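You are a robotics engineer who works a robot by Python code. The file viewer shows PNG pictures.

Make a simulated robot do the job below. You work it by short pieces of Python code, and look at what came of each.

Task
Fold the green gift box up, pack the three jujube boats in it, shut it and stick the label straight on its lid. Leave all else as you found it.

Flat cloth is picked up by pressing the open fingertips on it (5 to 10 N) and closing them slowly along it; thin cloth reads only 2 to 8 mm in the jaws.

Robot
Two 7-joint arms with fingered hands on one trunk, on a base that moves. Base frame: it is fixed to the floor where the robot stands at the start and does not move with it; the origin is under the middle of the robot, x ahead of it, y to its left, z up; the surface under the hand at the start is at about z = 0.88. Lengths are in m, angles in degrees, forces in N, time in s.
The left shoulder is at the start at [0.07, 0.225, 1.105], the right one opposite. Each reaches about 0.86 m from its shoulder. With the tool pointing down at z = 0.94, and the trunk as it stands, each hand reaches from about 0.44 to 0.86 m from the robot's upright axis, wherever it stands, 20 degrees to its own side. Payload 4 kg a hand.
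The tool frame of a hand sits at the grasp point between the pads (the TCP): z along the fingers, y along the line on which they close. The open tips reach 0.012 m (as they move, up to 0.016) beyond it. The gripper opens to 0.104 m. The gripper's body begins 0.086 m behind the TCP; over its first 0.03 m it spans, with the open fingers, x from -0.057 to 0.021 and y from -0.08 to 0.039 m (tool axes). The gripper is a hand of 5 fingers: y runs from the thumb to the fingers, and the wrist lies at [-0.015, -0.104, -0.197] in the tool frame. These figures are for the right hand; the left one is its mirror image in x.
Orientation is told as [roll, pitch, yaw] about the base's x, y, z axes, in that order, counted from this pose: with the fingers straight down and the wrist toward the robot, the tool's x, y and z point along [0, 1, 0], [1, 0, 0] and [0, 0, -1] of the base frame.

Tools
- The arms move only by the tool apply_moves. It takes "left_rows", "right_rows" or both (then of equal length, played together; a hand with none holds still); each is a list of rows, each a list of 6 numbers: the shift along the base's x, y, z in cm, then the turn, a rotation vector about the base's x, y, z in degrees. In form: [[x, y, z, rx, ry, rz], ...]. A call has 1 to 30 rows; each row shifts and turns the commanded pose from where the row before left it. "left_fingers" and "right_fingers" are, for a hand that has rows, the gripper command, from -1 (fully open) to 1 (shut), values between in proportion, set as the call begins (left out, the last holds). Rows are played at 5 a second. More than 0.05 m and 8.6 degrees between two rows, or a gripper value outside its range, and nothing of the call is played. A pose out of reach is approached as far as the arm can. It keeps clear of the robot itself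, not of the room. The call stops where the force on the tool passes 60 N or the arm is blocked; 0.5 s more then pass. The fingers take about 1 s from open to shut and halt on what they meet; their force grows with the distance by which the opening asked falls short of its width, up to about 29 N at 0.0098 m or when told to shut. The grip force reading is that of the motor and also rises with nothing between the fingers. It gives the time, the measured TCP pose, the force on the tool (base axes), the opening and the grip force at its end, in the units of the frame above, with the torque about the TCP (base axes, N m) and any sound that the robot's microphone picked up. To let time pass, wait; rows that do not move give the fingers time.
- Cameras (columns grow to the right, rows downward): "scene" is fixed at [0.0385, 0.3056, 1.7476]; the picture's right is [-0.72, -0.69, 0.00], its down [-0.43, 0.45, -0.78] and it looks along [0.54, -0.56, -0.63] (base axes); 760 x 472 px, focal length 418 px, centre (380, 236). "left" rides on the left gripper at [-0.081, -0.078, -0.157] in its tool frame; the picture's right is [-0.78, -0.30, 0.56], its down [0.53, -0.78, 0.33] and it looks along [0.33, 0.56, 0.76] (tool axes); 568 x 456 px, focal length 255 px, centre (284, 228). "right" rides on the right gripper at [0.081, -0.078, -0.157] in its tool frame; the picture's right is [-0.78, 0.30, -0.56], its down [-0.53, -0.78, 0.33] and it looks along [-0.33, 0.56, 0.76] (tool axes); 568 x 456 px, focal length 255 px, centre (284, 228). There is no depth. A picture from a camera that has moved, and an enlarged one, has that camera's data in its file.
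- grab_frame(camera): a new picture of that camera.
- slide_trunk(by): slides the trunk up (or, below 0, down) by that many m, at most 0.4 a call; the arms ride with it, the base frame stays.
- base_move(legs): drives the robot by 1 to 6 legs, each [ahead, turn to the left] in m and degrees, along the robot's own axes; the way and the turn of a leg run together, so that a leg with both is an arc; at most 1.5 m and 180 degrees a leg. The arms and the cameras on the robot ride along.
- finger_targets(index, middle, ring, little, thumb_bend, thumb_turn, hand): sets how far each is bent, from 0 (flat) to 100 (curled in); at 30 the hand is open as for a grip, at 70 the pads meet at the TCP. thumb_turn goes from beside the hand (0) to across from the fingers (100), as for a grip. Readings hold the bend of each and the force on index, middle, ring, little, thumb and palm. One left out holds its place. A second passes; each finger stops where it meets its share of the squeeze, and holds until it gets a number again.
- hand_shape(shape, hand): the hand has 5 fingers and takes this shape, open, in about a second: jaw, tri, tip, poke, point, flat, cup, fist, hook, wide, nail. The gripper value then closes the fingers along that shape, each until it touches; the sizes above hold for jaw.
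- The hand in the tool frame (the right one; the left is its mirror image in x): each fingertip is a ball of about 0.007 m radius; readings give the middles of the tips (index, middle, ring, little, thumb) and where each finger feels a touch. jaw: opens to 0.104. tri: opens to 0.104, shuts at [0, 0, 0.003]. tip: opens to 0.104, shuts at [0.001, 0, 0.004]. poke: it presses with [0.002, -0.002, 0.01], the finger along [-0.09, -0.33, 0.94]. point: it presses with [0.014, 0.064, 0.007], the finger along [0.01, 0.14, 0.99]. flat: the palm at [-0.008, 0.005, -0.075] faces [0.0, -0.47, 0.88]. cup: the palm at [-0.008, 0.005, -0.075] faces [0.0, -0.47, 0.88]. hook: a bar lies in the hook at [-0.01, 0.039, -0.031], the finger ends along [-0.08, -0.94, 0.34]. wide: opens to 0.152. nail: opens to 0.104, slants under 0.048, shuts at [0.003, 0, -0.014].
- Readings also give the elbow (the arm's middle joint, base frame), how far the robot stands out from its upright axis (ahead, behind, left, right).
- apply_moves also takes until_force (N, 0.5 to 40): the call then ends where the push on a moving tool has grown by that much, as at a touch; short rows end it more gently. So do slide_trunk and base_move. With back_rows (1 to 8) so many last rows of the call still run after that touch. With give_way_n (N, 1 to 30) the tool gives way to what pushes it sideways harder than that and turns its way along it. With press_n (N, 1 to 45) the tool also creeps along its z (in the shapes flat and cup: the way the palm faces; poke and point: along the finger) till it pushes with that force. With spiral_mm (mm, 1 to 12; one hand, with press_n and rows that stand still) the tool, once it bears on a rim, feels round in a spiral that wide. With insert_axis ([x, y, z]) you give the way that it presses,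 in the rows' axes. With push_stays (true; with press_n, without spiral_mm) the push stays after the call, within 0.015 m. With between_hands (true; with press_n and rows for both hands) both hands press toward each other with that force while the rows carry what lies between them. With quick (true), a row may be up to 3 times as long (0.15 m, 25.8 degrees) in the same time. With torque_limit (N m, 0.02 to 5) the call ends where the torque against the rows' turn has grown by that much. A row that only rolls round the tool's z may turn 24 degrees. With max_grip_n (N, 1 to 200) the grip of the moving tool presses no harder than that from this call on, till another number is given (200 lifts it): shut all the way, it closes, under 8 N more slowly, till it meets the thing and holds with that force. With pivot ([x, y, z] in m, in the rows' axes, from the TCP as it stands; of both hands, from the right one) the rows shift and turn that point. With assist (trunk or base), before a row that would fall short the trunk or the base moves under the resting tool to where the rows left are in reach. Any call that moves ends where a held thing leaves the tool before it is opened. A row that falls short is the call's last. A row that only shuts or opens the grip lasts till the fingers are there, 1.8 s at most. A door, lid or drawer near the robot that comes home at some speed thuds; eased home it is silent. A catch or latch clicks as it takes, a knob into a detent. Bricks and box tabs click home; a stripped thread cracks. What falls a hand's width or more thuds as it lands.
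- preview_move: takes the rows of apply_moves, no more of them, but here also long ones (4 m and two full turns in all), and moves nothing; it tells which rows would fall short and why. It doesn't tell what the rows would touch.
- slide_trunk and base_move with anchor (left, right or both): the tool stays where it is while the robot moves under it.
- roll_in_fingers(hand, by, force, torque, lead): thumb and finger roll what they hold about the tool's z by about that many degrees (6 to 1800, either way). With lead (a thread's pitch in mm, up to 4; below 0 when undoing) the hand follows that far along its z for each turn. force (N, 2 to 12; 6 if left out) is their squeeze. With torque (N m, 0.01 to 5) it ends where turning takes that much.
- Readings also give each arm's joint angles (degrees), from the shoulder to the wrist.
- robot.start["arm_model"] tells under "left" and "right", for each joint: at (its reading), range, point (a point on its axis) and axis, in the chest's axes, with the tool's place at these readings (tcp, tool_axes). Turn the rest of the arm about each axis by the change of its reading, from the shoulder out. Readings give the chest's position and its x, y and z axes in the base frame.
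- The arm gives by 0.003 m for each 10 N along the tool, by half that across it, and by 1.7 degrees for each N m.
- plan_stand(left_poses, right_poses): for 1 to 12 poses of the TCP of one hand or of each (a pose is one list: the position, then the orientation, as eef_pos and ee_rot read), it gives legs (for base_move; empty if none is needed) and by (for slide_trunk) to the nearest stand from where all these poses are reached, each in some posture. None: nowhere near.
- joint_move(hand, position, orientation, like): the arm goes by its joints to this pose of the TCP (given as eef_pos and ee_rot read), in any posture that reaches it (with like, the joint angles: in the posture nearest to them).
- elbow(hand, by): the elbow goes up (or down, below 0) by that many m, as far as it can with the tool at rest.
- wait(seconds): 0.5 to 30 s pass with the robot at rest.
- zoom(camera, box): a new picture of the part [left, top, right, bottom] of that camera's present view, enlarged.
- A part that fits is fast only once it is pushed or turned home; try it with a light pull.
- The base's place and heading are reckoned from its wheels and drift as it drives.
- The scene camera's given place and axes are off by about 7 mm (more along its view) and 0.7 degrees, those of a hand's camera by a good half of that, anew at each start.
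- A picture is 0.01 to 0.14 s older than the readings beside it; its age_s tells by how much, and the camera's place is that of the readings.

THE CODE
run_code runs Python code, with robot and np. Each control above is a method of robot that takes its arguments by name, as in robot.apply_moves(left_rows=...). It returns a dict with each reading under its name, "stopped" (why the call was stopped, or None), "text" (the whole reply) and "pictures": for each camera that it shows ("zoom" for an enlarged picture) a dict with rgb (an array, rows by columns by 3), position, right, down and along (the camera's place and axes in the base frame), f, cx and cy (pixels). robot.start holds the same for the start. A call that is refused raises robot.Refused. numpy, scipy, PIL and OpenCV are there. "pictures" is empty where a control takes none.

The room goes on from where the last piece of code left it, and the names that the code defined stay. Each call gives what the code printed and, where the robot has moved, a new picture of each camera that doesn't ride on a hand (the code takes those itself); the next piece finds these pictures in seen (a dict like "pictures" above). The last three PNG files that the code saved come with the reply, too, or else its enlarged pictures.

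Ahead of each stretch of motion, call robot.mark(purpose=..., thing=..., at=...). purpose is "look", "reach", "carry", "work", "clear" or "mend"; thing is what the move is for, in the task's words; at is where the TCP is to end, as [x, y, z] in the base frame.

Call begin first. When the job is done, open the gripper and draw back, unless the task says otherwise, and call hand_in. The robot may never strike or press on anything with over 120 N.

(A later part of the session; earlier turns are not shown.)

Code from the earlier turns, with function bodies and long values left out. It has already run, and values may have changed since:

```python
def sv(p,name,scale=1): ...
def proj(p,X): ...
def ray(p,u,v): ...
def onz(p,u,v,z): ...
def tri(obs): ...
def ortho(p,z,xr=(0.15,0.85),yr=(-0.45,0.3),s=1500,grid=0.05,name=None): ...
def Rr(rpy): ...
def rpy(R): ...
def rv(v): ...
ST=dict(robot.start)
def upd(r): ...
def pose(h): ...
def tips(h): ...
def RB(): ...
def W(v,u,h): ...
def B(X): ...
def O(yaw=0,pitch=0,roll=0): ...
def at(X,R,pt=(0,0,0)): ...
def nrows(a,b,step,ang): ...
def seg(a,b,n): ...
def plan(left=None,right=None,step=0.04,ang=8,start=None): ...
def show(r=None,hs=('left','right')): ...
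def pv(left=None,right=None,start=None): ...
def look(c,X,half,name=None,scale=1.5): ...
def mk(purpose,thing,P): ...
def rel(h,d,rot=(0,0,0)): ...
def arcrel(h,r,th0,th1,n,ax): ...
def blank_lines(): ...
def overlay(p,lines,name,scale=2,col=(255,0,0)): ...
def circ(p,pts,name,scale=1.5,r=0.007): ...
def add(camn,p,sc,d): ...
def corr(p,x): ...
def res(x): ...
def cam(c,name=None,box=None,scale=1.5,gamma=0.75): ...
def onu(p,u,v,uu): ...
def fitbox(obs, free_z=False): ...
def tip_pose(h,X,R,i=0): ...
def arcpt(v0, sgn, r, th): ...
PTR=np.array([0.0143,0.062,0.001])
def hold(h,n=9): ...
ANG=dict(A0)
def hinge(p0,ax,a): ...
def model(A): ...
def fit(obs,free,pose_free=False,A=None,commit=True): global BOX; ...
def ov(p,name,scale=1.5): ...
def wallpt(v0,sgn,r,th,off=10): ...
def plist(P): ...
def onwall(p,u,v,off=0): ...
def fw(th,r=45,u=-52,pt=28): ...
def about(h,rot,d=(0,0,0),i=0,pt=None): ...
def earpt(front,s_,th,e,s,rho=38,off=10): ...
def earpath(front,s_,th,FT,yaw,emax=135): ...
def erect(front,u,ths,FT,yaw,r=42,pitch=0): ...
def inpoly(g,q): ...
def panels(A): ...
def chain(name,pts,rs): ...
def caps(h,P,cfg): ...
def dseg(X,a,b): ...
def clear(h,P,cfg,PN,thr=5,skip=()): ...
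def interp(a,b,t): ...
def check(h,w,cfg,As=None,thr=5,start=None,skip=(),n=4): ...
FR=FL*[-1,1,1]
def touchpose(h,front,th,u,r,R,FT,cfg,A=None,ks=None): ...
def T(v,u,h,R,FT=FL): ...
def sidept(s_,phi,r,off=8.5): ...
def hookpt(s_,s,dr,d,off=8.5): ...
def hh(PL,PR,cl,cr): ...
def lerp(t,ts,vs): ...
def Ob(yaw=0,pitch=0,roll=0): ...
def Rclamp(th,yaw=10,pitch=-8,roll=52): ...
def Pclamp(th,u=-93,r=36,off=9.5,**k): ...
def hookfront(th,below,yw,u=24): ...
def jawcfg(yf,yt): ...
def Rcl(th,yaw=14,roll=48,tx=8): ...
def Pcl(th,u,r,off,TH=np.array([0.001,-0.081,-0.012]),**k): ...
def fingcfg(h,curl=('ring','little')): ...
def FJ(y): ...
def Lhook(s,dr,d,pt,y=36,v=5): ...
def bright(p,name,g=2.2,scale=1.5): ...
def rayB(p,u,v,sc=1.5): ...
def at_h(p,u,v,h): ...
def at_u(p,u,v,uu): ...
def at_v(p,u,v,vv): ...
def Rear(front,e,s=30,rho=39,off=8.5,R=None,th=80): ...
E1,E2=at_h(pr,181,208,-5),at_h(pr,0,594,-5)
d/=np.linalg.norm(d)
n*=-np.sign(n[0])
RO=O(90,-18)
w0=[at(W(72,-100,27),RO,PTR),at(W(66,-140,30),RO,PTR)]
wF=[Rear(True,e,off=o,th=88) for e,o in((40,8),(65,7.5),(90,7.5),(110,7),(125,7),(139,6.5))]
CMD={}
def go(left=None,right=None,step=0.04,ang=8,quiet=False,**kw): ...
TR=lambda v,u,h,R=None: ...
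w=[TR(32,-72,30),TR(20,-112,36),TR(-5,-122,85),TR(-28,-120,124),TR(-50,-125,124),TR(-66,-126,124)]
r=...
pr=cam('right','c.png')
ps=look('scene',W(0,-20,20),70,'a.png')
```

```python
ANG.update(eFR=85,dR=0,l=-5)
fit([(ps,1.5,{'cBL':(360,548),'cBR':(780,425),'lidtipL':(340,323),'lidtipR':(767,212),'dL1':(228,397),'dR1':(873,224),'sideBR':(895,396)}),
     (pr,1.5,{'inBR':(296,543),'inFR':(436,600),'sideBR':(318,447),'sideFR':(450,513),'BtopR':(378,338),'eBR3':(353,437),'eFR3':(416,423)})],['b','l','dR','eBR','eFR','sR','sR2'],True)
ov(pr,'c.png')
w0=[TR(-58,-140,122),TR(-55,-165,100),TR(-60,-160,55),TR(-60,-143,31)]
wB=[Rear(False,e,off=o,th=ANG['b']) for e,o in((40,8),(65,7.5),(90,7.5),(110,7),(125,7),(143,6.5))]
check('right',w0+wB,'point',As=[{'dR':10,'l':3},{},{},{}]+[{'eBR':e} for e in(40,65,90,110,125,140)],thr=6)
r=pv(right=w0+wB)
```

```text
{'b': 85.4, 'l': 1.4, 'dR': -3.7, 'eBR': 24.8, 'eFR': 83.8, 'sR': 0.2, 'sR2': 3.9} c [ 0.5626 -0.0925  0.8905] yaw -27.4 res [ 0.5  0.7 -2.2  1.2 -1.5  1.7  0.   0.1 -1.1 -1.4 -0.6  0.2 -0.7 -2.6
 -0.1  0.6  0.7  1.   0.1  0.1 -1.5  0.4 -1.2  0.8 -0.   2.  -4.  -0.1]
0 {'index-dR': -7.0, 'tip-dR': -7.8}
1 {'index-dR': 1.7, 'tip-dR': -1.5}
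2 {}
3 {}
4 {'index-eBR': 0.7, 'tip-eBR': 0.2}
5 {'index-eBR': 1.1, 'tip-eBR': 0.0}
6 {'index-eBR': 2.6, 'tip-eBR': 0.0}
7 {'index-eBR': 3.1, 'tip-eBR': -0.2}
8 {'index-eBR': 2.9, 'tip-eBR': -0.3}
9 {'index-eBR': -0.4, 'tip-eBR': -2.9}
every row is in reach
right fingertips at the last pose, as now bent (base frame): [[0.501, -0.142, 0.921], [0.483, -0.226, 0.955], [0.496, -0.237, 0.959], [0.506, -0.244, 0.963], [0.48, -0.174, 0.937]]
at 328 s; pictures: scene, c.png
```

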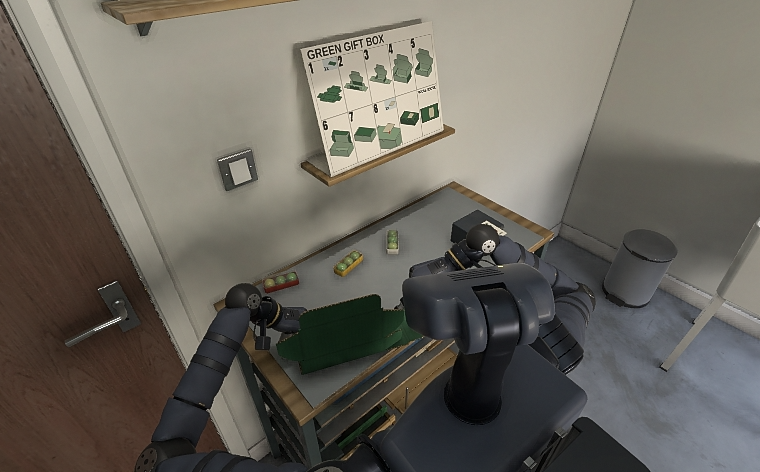

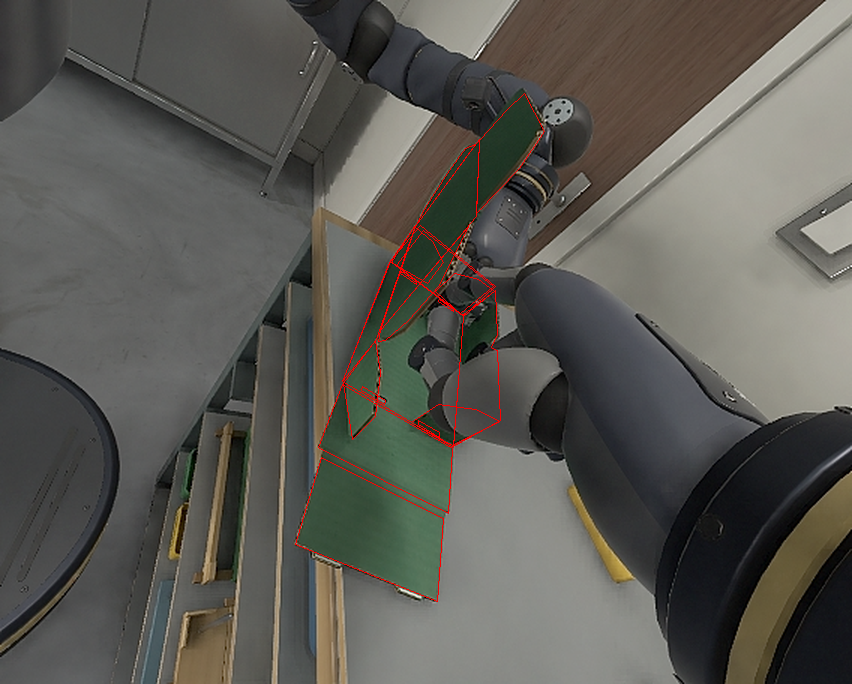

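```python
w00=[TR(-74,-126,124),TR(-84,-123,124)]
w0=[TR(-72,-145,120),TR(-62,-168,95),TR(-62,-162,55),TR(-61,-143,31)]
r=pv(right=w00+w0+wB)
r=go(right=w00,step=0.01)
pr=cam('right','a.png')
mk('work','right back ear of the gift box',wB[-1])
if not r['stopped']: r=go(right=w0,step=0.025,quiet=True)
pr=cam('right','b.png')
if not r['stopped']: r=go(right=wB,step=0.012)
show(None,['left']); pr=cam('right','c.png')
```

```text
every row is in reach
right fingertips at the last pose, as now bent (base frame): [[0.501, -0.142, 0.921], [0.483, -0.226, 0.955], [0.496, -0.237, 0.959], [0.506, -0.244, 0.963], [0.48, -0.174, 0.937]]
stopped: None t 329.1
  > right joints allow a turn about the tool's z of: [10.0, -190.0]
right tcpB [ -66.4 -183.5  104. ] rot [0.3, -17.8, 62.8] F(box) [ 2.5 -0.5 -0.2] gap 0.0961 ff [1.8, 0.0, 0.0, 0.0, 0.0, 0.0]
   index [ -80.3 -124.2  122.4] mid [ -57.4 -208.5  156.8] thumb [ -83.5 -162.4  139.5] q [23.0, 62.0, -0.2, 140.6, 105.6, -72.3, -13.4]
stopped: None t 334.2
  > right joints allow a turn about the tool's z of: [40.0, -190.0]
right tcpB [ -14.1 -132.    10.3] rot [0.2, -17.7, 63.0] F(box) [ 0.8 -0.2  0.3] gap 0.0 ff [0.6, 0.0, 0.1, 0.0, 0.0, 0.1]
   index [-29.1 -71.9  30. ] mid [  -5.2 -156.9   63.1] thumb [ -31.4 -110.9   45.7] q [20.3, 46.5, -14.6, 130.1, 86.1, -72.8, -23.9]
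left tcpB [-3.9 86.6 14.3] rot [0.3, 1.6, -115.2] F(box) [-2.2  3.  15.8] gap 0.0752 ff [0.1, 16.0, 0.1, 0.1, 0.0, 0.1]
   index [-8.1 41.7  9. ] mid [ 9.8 43.2  9.1] thumb [ -5.6 132.4  13. ] q [66.9, 35.7, -58.6, 99.0, 99.6, -85.0, -46.4]
at 334 s; pictures: scene, a.png, b.png, c.png
```

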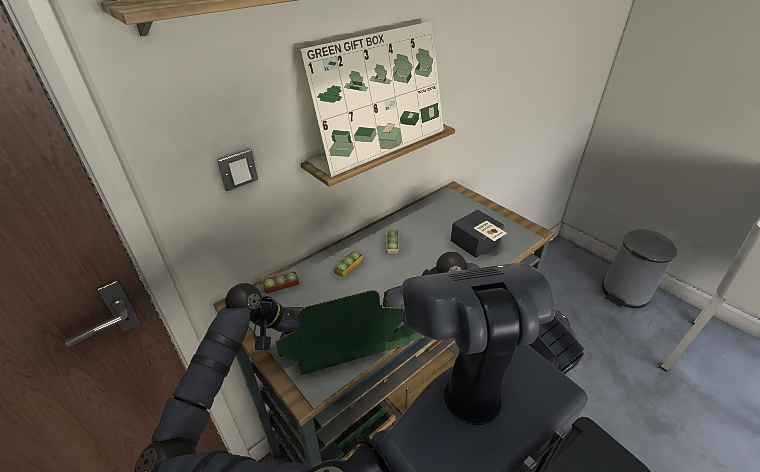

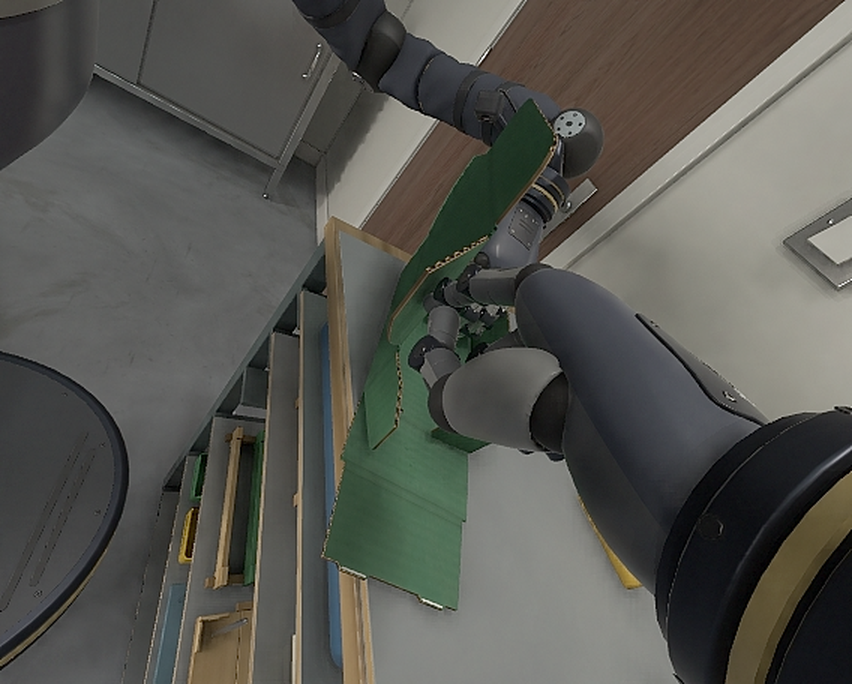

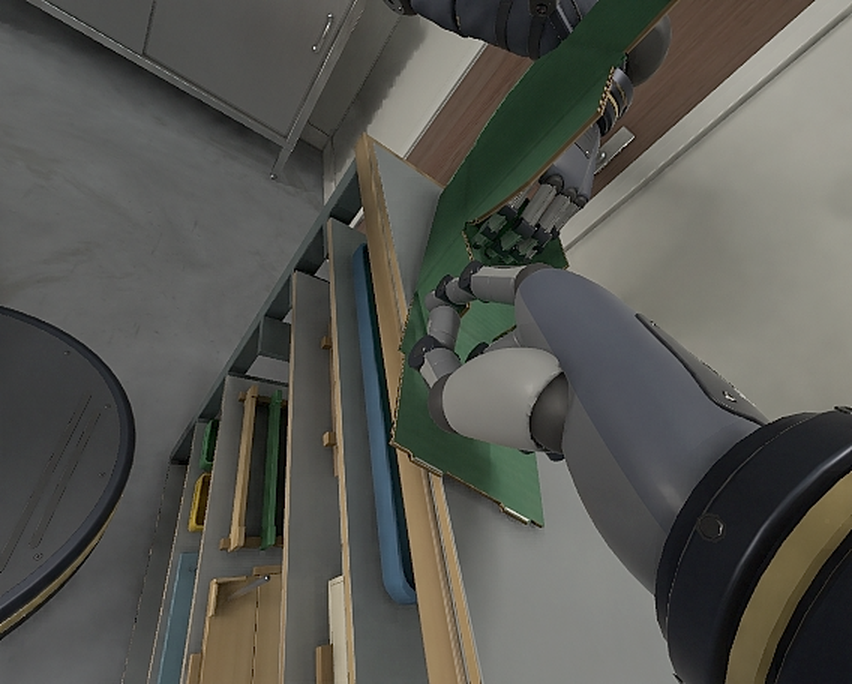

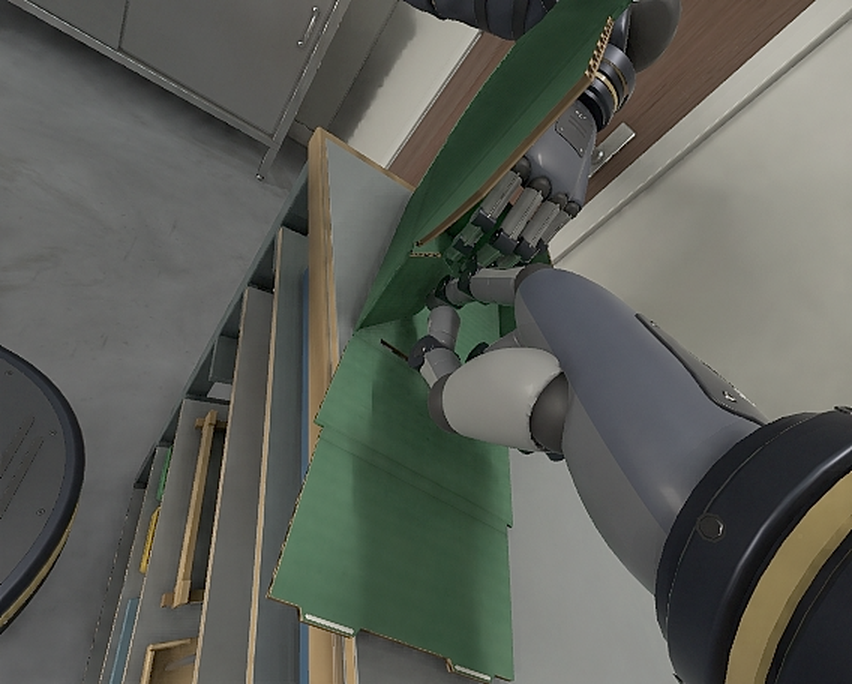

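```python
ps=look('scene',W(0,-20,20),70,'a.png')
```

```text
at 334 s; pictures: a.png
```

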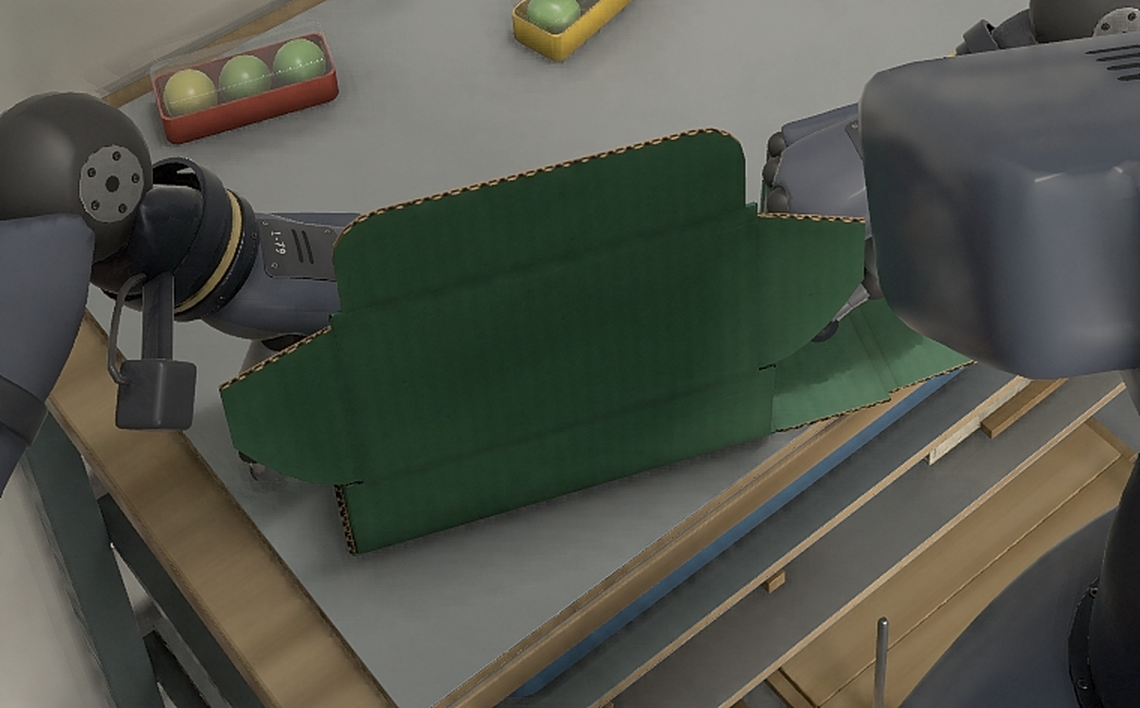

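```python
ANG.update(eBR=135)
fit([(ps,1.5,{'cBL':(355,553),'cBR':(774,432),'lidtipL':(331,316),'lidtipR':(756,204),'dL1':(221,390),'dR1':(865,219),'sideBR':(890,400)}),
     (pr,1.5,{'inBR':(268,597),'inFR':(513,681),'sideBR':(315,423),'sideFR':(513,526),'BtopR':(410,255),'cBR':(358,329)})],['b','l','dR','sR','sR2'],True)
E1,E2=at_h(pr,309,143,-8),at_h(pr,309,684,-8); print(E1,E2)
EW=[W(*E1),W(*E2)]
def overh(X):
    a,b=B(EW[0])[:2],B(EW[1])[:2]; d=(b-a)/np.linalg.norm(b-a); n=np.array([d[1],-d[0]]); n*=-np.sign(n[0]); return (np.asarray(X)[...,:2]-a)@n
print([round(overh(q),1) for q in((-51.5,-225.6),(-40,-230),(-21,-230),(-59.5,-101))])
def tabclear(h,P,cfg):
    out={}
    for n,a,b,r in caps(h,P,cfg):
        X=np.linspace(a,b,8); o=overh(X); z=X[:,2]+3
        d=np.where((o>0)&(z>0),np.hypot(o,z),np.maximum(o,z)).min()-r
        if d<25: out[n]=min(out.get(n,99),round(float(d),1))
    return out
ANG.update(eBR=84,eFR=84)
TF=lambda v,u,h,yw,pt: at(W(v,u,h),O(yw,pt),FR)
def Rs(phi,r,v,yw,pt,off=8.5): u,h=sidept(-1,phi,r,off); return TF(v,u,h,yw,pt)
wa=[TF(-58,-262,15,62,-22),TF(-60,-250,-19,62,-25),TF(-44,-213,-19,62,-25)]
wl=[Rs(3,110,-44,62,-25),Rs(15,108,-42,64,-25),Rs(30,107,-36,70,-24),Rs(45,106,-28,78,-22),Rs(60,105,-20,85,-20),Rs(75,104,-15,90,-16),Rs(90,103,-12,90,-12)]
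for P in wa+wl: print(B(P[0]+P[1]@FR),tabclear('right',P,'flat'))
check('right',wa[1:]+wl,'flat',As=[{},{}]+[{'sR':a} for a in(3,15,30,45,60,75,90)],start=wa[0],thr=6)
Pm=TR(-40,-215,55,O(78,-20))
r=pv(right=[TR(-25,-125,38),Pm]+wa+wl)
```

```text
{'b': 87.3, 'l': 2.4, 'dR': -4.9, 'sR': 1.4, 'sR2': 1.4} c [ 0.5624 -0.0921  0.8905] yaw -27.1 res [ 0.6  1.4 -1.8  0.2 -1.2  1.2  0.   0.1 -1.2 -0.8 -1.5  0.4 -0.8 -3.
 -0.1  0.9  0.4  1.  -0.5 -0.2 -0.4  0.9 -0.6  0.5 -4.3  1.1]
[-150.8   76.7   -8. ] [ -26.  -239.1   -8. ]
[np.float64(18.8), np.float64(9.7), np.float64(-8.0), np.float64(-19.6)]
[ -58. -262.   15.] {}
[ -60. -250.  -19.] {}
[ -44. -213.  -19.] {'index': 9.1, 'tip': 0.1}
[ -44.  -213.6   -4.2] {'index': 9.7, 'tip': 0.4}
[ -42.  -209.8   18.2] {'index': 21.2, 'tip': 14.6}
[ -36.  -200.2   44.6] {}
[ -28.  -184.3   67.4] {}
[ -20.  -163.2   85.2] {}
[ -15.  -138.4   96.8] {}
[ -12.  -111.8  101.5] {}
0 {'mid-table': -46.5, 'ring-table': -42.4, 'little-table': -36.9, 'thumb-table': -63.7, 'tip-table': -23.0, 'wrist-table': -19.5, 'index-table': -19.7, 'palm-table': 2.8}
1 {'palm-table': 2.8, 'wrist-table': -19.5, 'mid-table': -46.5, 'ring-table': -42.4, 'little-table': -36.9, 'thumb-table': -63.7, 'index-table': -19.7, 'tip-table': -23.0}
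2 {'wrist-table': -15.8, 'mid-table': -42.8, 'ring-table': -38.7, 'little-table': -33.2, 'thumb-table': -60.0, 'index-table': -16.0, 'index-inR': -3.6, 'tip-table': -19.3, 'tip-inR': -1.1}
3 {'wrist-table': 0.9, 'mid-table': -26.2, 'ring-table': -22.0, 'little-table': -16.5, 'thumb-table': -43.3, 'index-inR': -3.1, 'index-table': 0.7, 'tip-inR': -0.3, 'tip-table': -2.6}
4 {'mid-table': -2.3, 'ring-table': 1.9, 'thumb-table': -19.5, 'index-inR': 0.0, 'tip-inR': 2.2}
5 {'index-inR': 3.9, 'tip-inR': 2.2}
6 {'tip-inR': 1.8}
7 {'tip-inR': 1.5}
8 {'tip-inR': 1.1}
every row is in reach
right fingertips at the last pose, as now bent (base frame): [[0.484, -0.207, 0.965], [0.468, -0.29, 1.007], [0.48, -0.301, 1.011], [0.49, -0.307, 1.015], [0.464, -0.239, 0.984]]
at 334 s; pictures: scene
```

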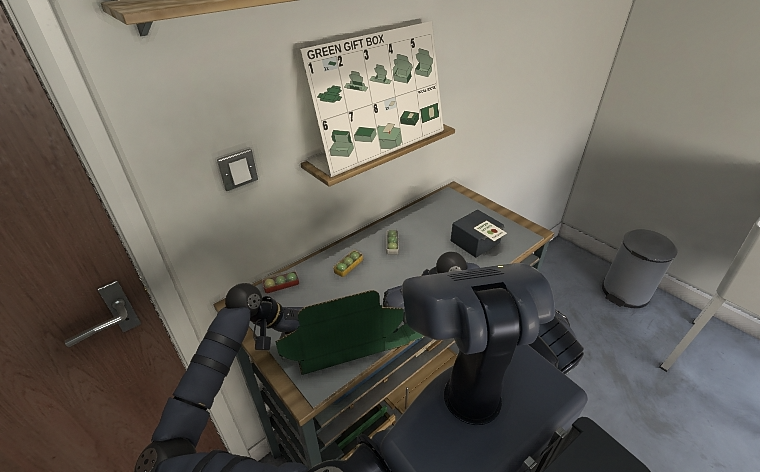

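```python
wa=[TF(-58,-262,15,62,-22),TF(-58,-248,-19,62,-25),TF(-45,-214,-19,62,-25)]
r=go(right=[TR(-35,-71,30)],step=0.006,quiet=True)
mk('reach','right side flap of the gift box',wa[-1])
if not r['stopped']: r=go(right=[TR(-25,-125,38),Pm],step=0.03)
pr0=cam('right','a.png')
if not r['stopped']:
    r=upd(robot.finger_targets(hand='right',index=0)); print(ST['right_fingertips'])
    r=go(right=wa[:2],step=0.025,ang=6)
pr=cam('right','c.png'); show(None,['left'])
```

```text
stopped: None t 336.5
  > right joints allow a turn about the tool's z of: [20.0, -180.0]
right tcpB [ -36.2 -275.2   36.7] rot [0.3, -20.0, 50.7] F(box) [ 0.3 -0.1 -0.5] gap 0.0962 ff [0.0, 0.0, 0.0, 0.0, 0.0, 0.0]
   index [ -37.8 -215.3   57.6] mid [ -33.1 -303.5   88.5] thumb [ -48.7 -252.3   73. ] q [-19.0, 49.9, 36.3, 136.9, 102.9, -76.7, -32.9]
[[0.0117, 0.0943, -0.0226], [-0.0086, -0.0077, -0.0579], [-0.0255, -0.0102, -0.0623], [-0.0369, -0.0102, -0.067], [0.0172, 0.031, -0.0272]]
stopped: None t 340.1
  > right joints allow a turn about the tool's z of: [20.0, -170.0]
right tcpB [ -86.2 -321.2  -77.7] rot [0.4, -24.7, 34.6] F(box) [-0.1 -0.2  0.4] gap 0.0508 ff [0.0, 0.0, 0.0, 0.0, 0.1, 0.0]
   index [ -60.6 -248.6  -14.2] mid [ -93.  -352.9  -28.3] thumb [ -93.2 -298.4  -39.9] q [-40.7, 16.5, 44.9, 137.6, 92.6, -75.0, -57.5]
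left tcpB [-3.  86.  14.6] rot [0.3, 1.5, -115.1] F(box) [-2.7  2.9 15.4] gap 0.0754 ff [0.0, 16.9, 0.0, 0.1, 0.0, 0.1]
   index [-7.3 41.1  9.3] mid [10.6 42.6  9.4] thumb [ -4.6 131.8  13.2] q [66.9, 35.6, -58.6, 99.0, 99.5, -85.0, -46.4]
at 340 s; pictures: scene, a.png, c.png
```

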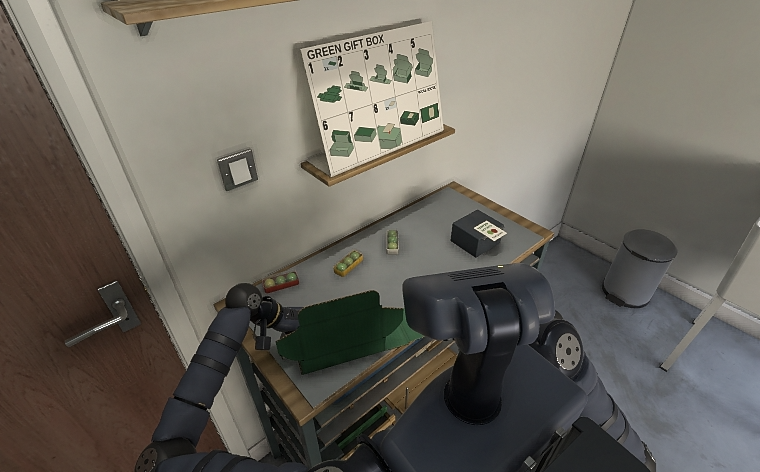

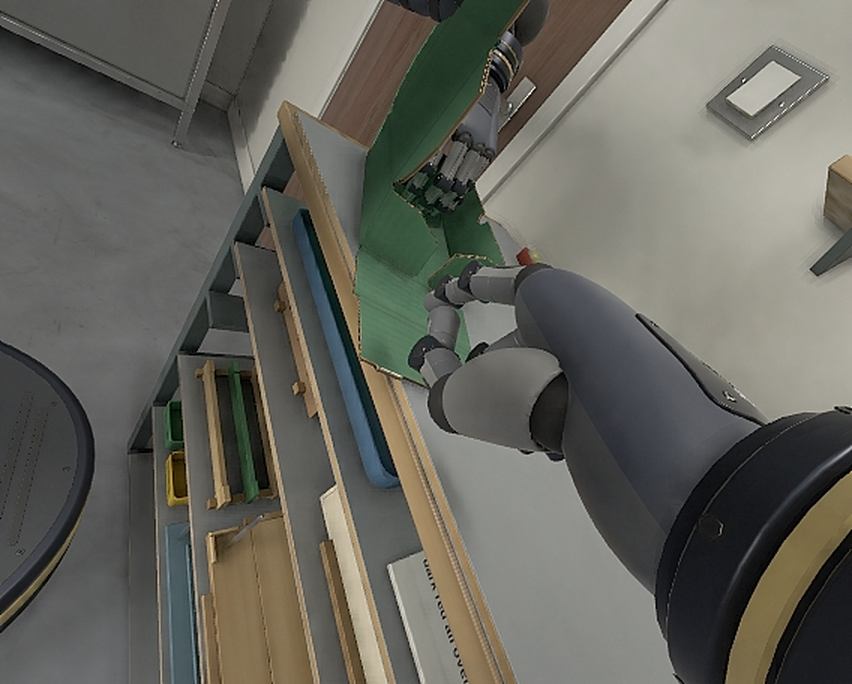

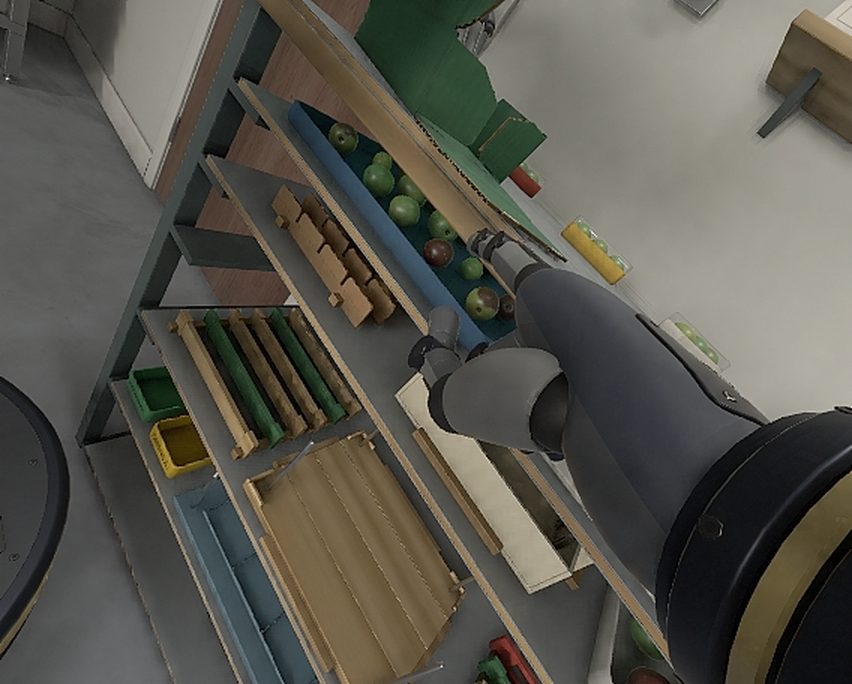

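```python
CMD['right']=None
p1=look('right',W(-40,-200,0),45); bright(p1,'a.png',1.3)
q=dict(p1); ov(q,'b.png')
p2=look('right',W(0,-105,25),45); bright(p2,'c.png',1.5)
print(proj(p1,tips('right')[0])*1.5)
```

```text
[412.19769928 588.46308345]
at 340 s; pictures: a.png, b.png, c.png
```

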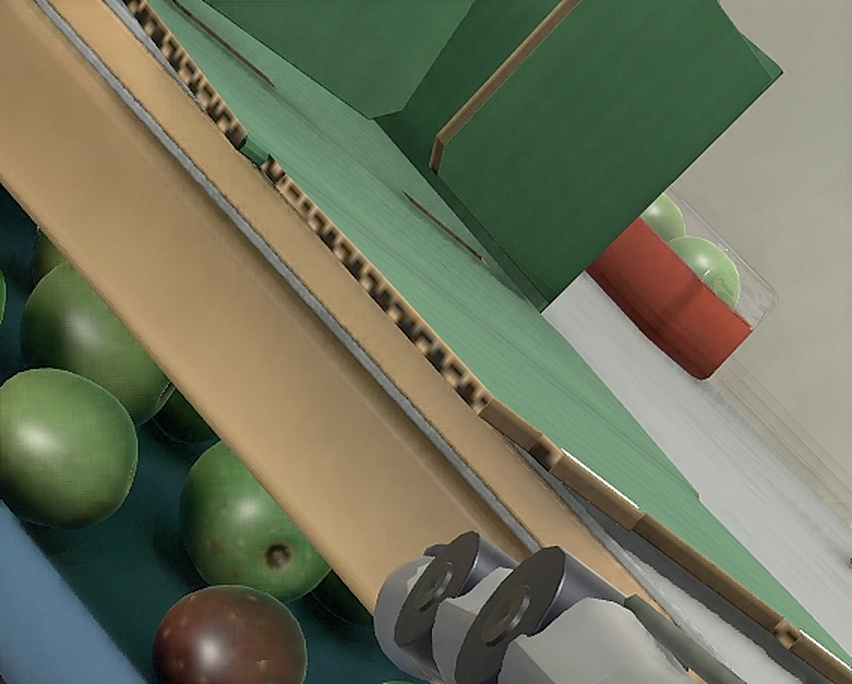

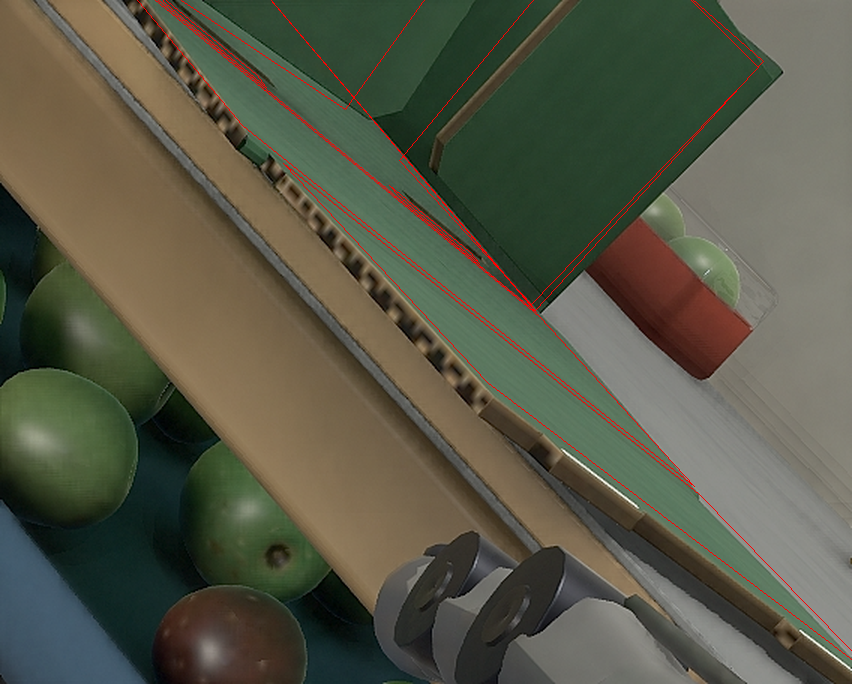

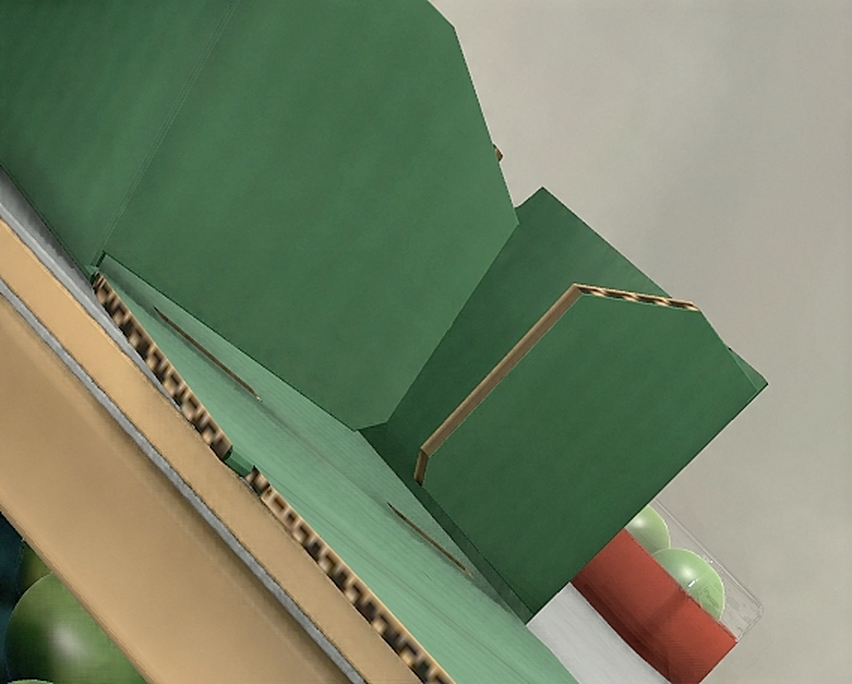

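```python
mk('work','right side flap of the gift box',wl[-1])
r=go(right=[TF(-45,-214,-17,62,-25)],step=0.012)
if not r['stopped'] and max(ST['right_finger forces'])<4:
    r=go(right=wl[:4],step=0.012,ang=4)
show(None,['left']); pr=cam('right','c.png')
```

```text
stopped: None t 341.3
  > right joints allow a turn about the tool's z of: [10.0, -180.0]
right tcpB [ -69.6 -284.5  -79.7] rot [-0.2, -25.2, 34.8] F(box) [ 0.4  0.  -1.2] gap 0.0508 ff [0.0, 0.0, 0.0, 0.0, 0.1, 0.0]
   index [ -44.8 -212.2  -15.7] mid [ -77.1 -316.4  -30.5] thumb [ -77.1 -261.8  -41.9] q [-36.4, 17.0, 36.6, 139.3, 84.5, -71.8, -52.6]
stopped: None t 343.8
  > right joints allow a turn about the tool's z of: [20.0, -190.0]
right tcpB [ -28.5 -262.5    6.7] rot [0.0, -22.2, 51.0] F(box) [ 0.4 -1.2  0.3] gap 0.0454 ff [1.0, 0.1, 0.1, 0.0, 0.0, 0.0]
   index [ -23.9 -184.8   57.2] mid [ -26.  -292.7   57.4] thumb [ -41.6 -241.    43.6] q [-15.1, 40.5, 30.7, 135.5, 96.2, -80.3, -36.8]
left tcpB [-3.3 86.  14.5] rot [0.3, 1.5, -115.1] F(box) [-2.5  2.7 15.1] gap 0.0758 ff [0.1, 15.9, 0.1, 0.0, 0.0, 0.0]
   index [-7.5 41.1  9.2] mid [ 9.5 41.4  9.1] thumb [ -4.8 131.8  13.1] q [66.9, 35.6, -58.6, 99.0, 99.6, -85.0, -46.4]
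at 344 s; pictures: scene, c.png
```

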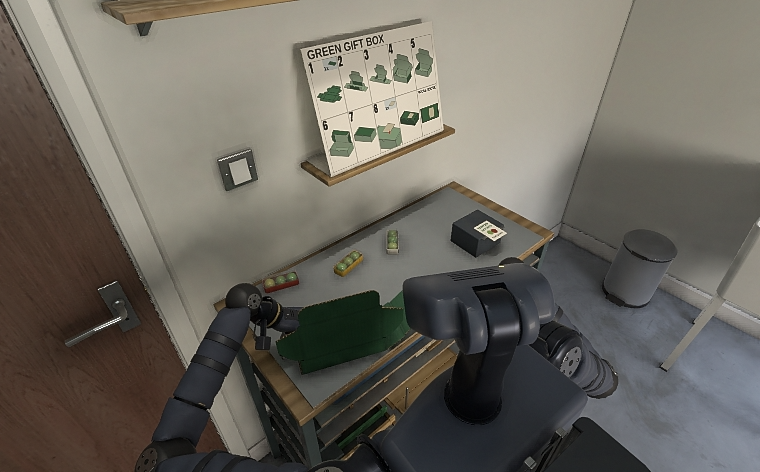

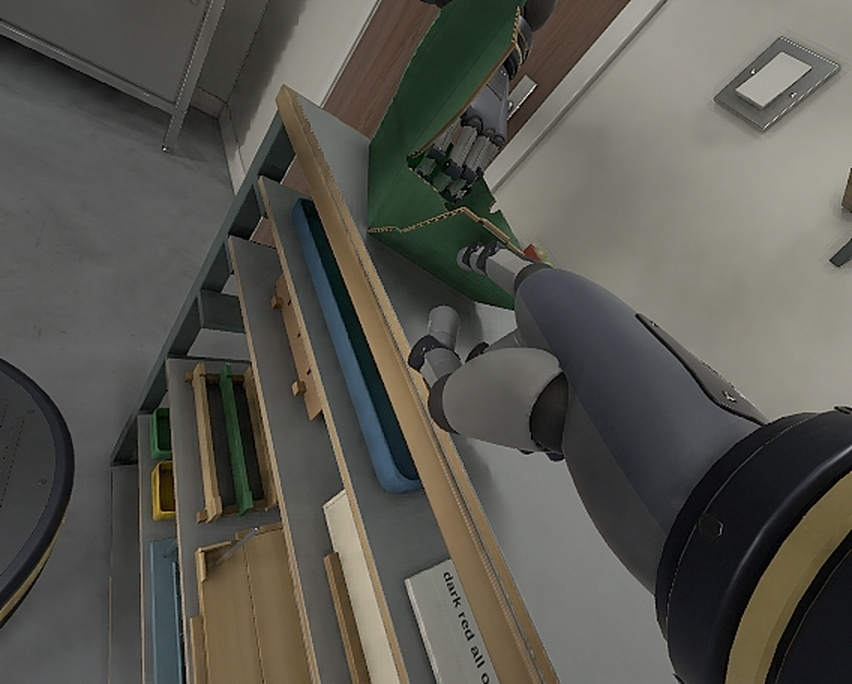

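```python
wl2=[Rs(60,108,-20,85,-20),Rs(75,107,-15,90,-17),Rs(90,106,-12,90,-14),Rs(100,105,-12,90,-12)]
r=go(right=wl2,step=0.012,ang=4)
show(None,['left']); pr=cam('right','c.png'); ps=look('scene',W(0,-20,20),70,'a.png')
```

```text
stopped: None t 346.6
  > right joints allow a turn about the tool's z of: [40.0, -180.0]
right tcpB [   1.5 -180.6   58.9] rot [0.1, -12.2, 63.0] F(box) [-0.9 -1.7  0.2] gap 0.0569 ff [1.7, 0.0, 0.1, 0.0, 0.0, 0.0]
   index [-12.3 -87.9 113. ] mid [  10.3 -200.3  113.9] thumb [ -15.7 -156.1   92.1] q [28.2, 50.4, -8.8, 128.0, 94.5, -83.9, -21.4]
left tcpB [-2.4 86.9 14.3] rot [0.3, 1.6, -115.1] F(box) [-2.8  2.4 15.1] gap 0.0755 ff [0.0, 15.8, 0.0, 0.1, 0.0, 0.0]
   index [-6.6 42.   9. ] mid [10.4 42.3  8.8] thumb [ -3.9 132.7  13. ] q [66.9, 35.6, -58.6, 99.0, 99.6, -85.0, -46.4]
at 347 s; pictures: scene, c.png, a.png
```

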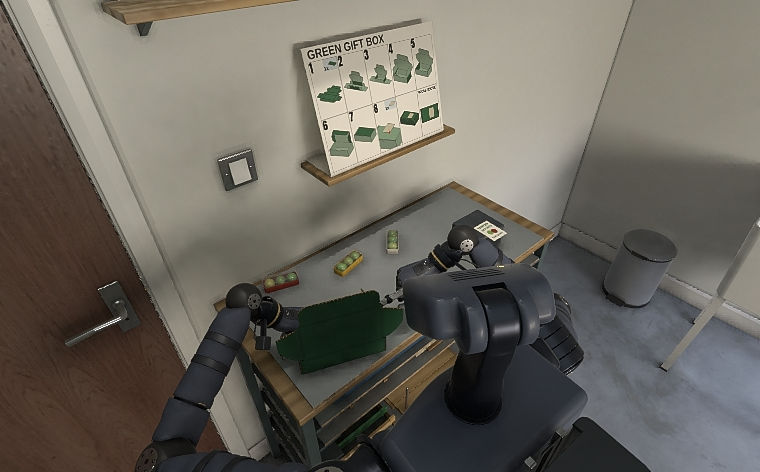

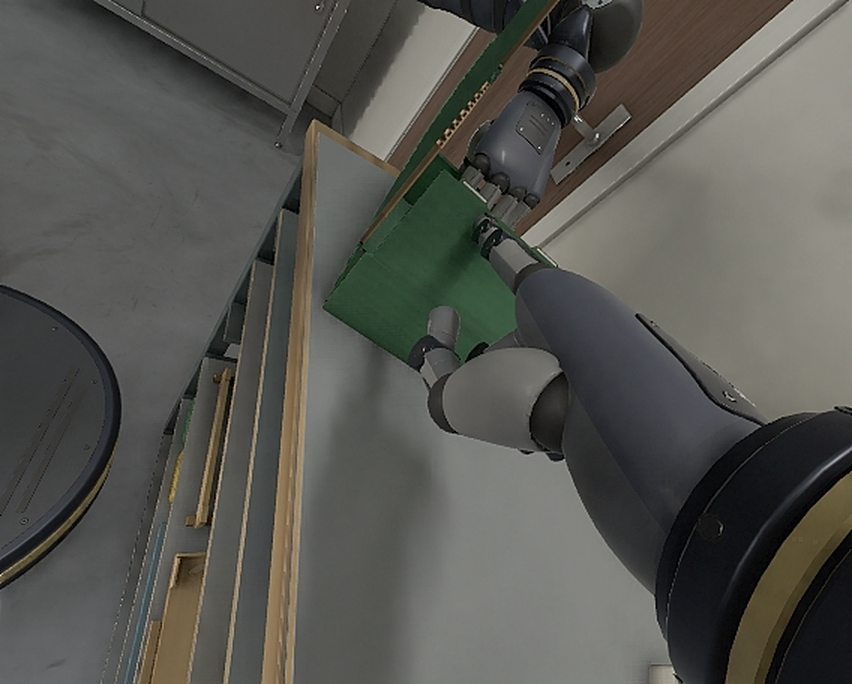

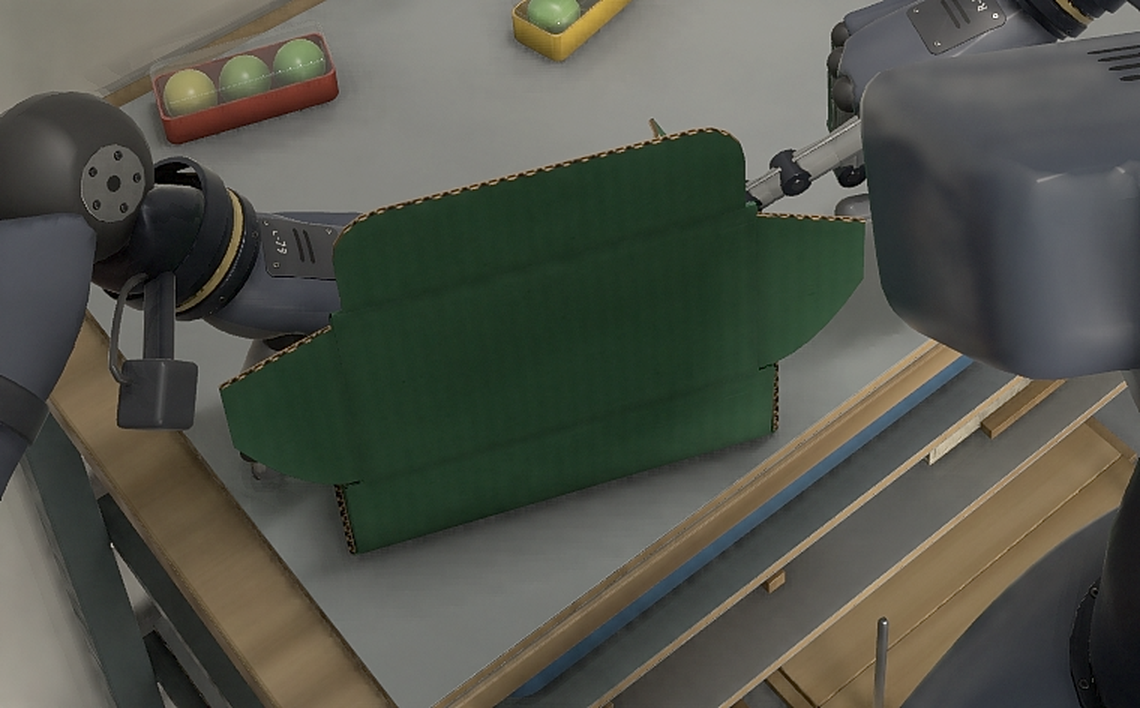

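```python
ANG.update(sR=90,sR2=12,sR3=12,eFR=90,eBR=90)
fit([(ps,1.5,{'inFR':(653,120)}),(pr,1.5,{'inBR':(443,169),'sideBR':(362,247)})],['sR','sR3'],False)
def Rh(dr,d,pt,v=-10,s=91,off=8.5): u,h=hookpt(-1,s,dr,d,off); return TF(v,u,h,90,pt)
wh=[Rh(125,36,-10),Rh(145,37,-6),Rh(165,38,-2),Rh(185,39,2),Rh(205,40,5),Rh(220,41,7)]
print([B(P[0]+P[1]@FR) for P in wh])
check('right',wh,'flat',As=[{'sR':91,'sR2':(d-91)/2,'sR3':(d-91)/2} for d in(125,145,165,185,205,220)],thr=8)
print(hh(pose('left'),wh[-1],jawcfg(46,46),'flat')); r=pv(right=wh)
```

```text
{'sR': 89.1, 'sR3': 13.0} c [ 0.5624 -0.0921  0.8905] yaw -27.1 res [-0.5 -1.7 -0.5 -0.2  1.4  2.7]
[array([-10. , -88.6,  92.6]), array([-10. , -76.8,  86.4]), array([-10. , -67.8,  76.2]), array([-10. , -62.7,  63.3]), array([-10. , -62.4,  49. ]), array([-10. , -65.4,  38.3])]
0 {'tip-inR': -2.9}
1 {'tip-inR': -3.9}
2 {'index-inR': 5.5, 'tip-inR': -4.8}
3 {'index-inR': 2.2, 'tip-inR': -5.9}
4 {'index-inR': -1.7, 'tip-inR': -6.2}
5 {'index-inR': -4.9, 'tip-inR': -6.6, 'index-outR': 7.7}
(np.float64(84.9), 'index', 'tip')
every row is in reach
right fingertips at the last pose, as now bent (base frame): [[0.527, -0.138, 0.937], [0.498, -0.242, 0.975], [0.512, -0.251, 0.981], [0.523, -0.256, 0.985], [0.491, -0.2, 0.94]]
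at 347 s; pictures: scene
```

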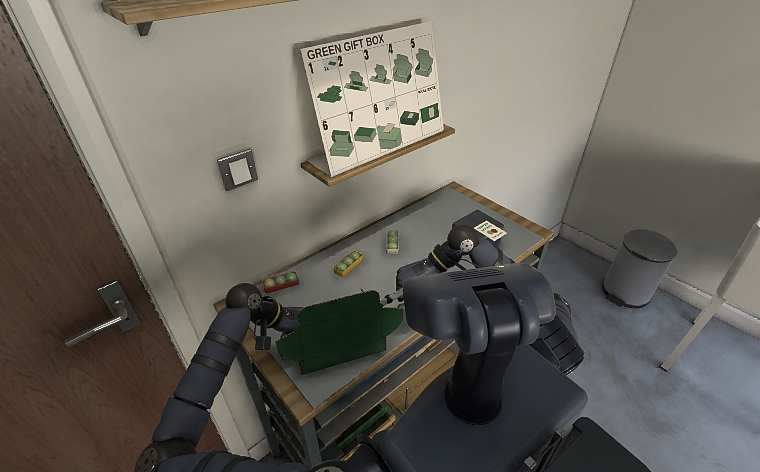

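```python
mk('work','right inner wall of the gift box',wh[4])
r=go(right=wh[:3],step=0.01,ang=4)
if not r['stopped'] and ST['right_finger forces'][0]<8: r=go(right=wh[3:5],step=0.008,ang=4)
show(None,['left']); pr=look('right',W(0,-90,40),110,'c.png')
```

```text
stopped: None t 347.7
  > right joints allow a turn about the tool's z of: [190.0, -180.0]
right tcpB [   4.  -160.2   48.6] rot [0.2, -2.6, 62.8] F(box) [-0.9 -0.2  2. ] gap 0.0453 ff [2.2, 0.0, 0.1, 0.0, 0.0, 0.0]
   index [-13.2 -69.9  72. ] mid [  12.8 -170.6  106.1] thumb [ -13.1 -130.5   77.3] q [39.8, 46.4, -21.6, 126.5, 87.2, -90.9, -13.8]
stopped: None t 349.3
  > right joints allow a turn about the tool's z of: [180.0, -180.0]
right tcpB [   3.5 -159.2   31.5] rot [0.0, 4.7, 62.9] F(box) [0.3 0.5 1.2] gap 0.0572 ff [1.0, 0.0, 0.0, 0.0, 0.1, 0.0]
   index [  1.4 -55.7  55. ] mid [  12.1 -162.1   89.9] thumb [ -13.8 -126.1   56.1] q [44.1, 44.1, -28.4, 125.5, 82.9, -95.7, -11.2]
left tcpB [-2.  86.8 14.4] rot [0.4, 1.5, -115.0] F(box) [-2.2  2.9 16.9] gap 0.0755 ff [0.0, 15.8, 0.1, 0.0, 0.0, 0.0]
   index [-6.2 41.9  9.1] mid [10.8 42.2  9. ] thumb [ -3.6 132.6  13. ] q [66.9, 35.6, -58.6, 99.0, 99.5, -85.0, -46.4]
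at 350 s; pictures: scene, c.png
```

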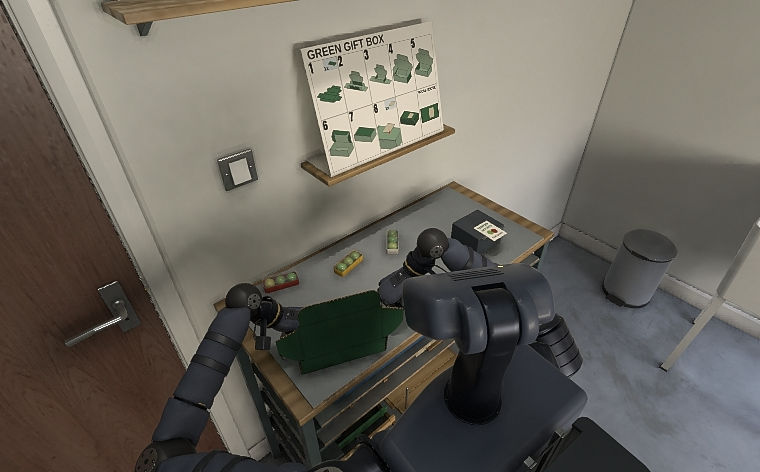

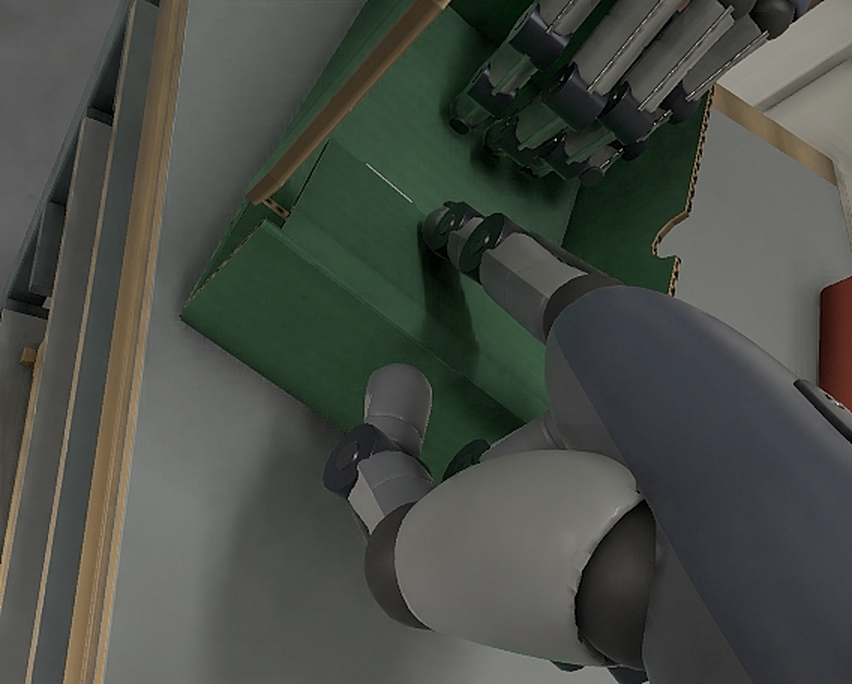

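```python
fit([(pr,1.5,{'inBR':(328,141),'sideBR':(263,222)})],['sR','sR3'],False,commit=False)
Pj=(W(-3,-165,112),O(90,-35))
w=[TF(-8,-70,80,90,0),TF(-8,-90,125,90,-10),Pj]
r=pv(right=w)
mk('reach','right side wall of the gift box',Pj)
r=go(right=w,step=0.025,ang=7)
if not r['stopped']:
    r=upd(robot.hand_shape(hand='right',shape='jaw')); show(r)
pr=look('right',W(0,-110,50),110,'c.png'); ps=look('scene',W(0,-20,20),70,'a.png')
```

```text
{'sR': 84.8, 'sR3': -28.5} c [ 0.5624 -0.0921  0.8905] yaw -27.1 res [12.5  0.8 -1.  -0.6]
every row is in reach
right fingertips at the last pose, as now bent (base frame): [[0.501, -0.172, 1.074], [0.477, -0.276, 1.046], [0.489, -0.288, 1.049], [0.498, -0.295, 1.052], [0.476, -0.221, 1.043]]
stopped: None t 351.9
  > right joints allow a turn about the tool's z of: [40.0, -170.0]
right tcpB [   1.6 -164.4  109.4] rot [0.1, -35.2, 62.6] F(box) [-0.   0.4  0. ] gap 0.051 ff [0.0, 0.1, 0.0, 0.1, 0.1, 0.1]
   index [  -9.7 -100.5  185.2] mid [  10.2 -204.1  152.3] thumb [ -15.5 -154.7  149.6] q [17.2, 44.0, 6.2, 127.7, 104.4, -73.5, -29.1]
stopped: None t 352.8
left tcpB [-1.9 87.  14.1] rot [0.4, 1.6, -115.1] F(box) [-2.3  3.  15.4] gap 0.0755 ff [0.0, 15.7, 0.1, 0.0, 0.0, 0.0]
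   index [-6.1 42.2  8.7] mid [10.9 42.5  8.7] thumb [ -3.4 132.9  12.8] q [66.9, 35.6, -58.6, 99.0, 99.5, -85.0, -46.4]
right tcpB [   1.8 -164.2  109.1] rot [0.1, -35.1, 62.7] F(box) [0.3 0.3 0.4] gap 0.095 ff [0.0, 0.0, 0.0, 0.0, 0.0, 0.0]
   index [  -3.7 -114.3  140.4] mid [  13.  -119.   133.9] thumb [   0.5 -208.2   74.8] q [17.4, 44.1, 6.1, 127.7, 104.4, -73.6, -29.1]
at 353 s; pictures: scene, c.png, a.png
```

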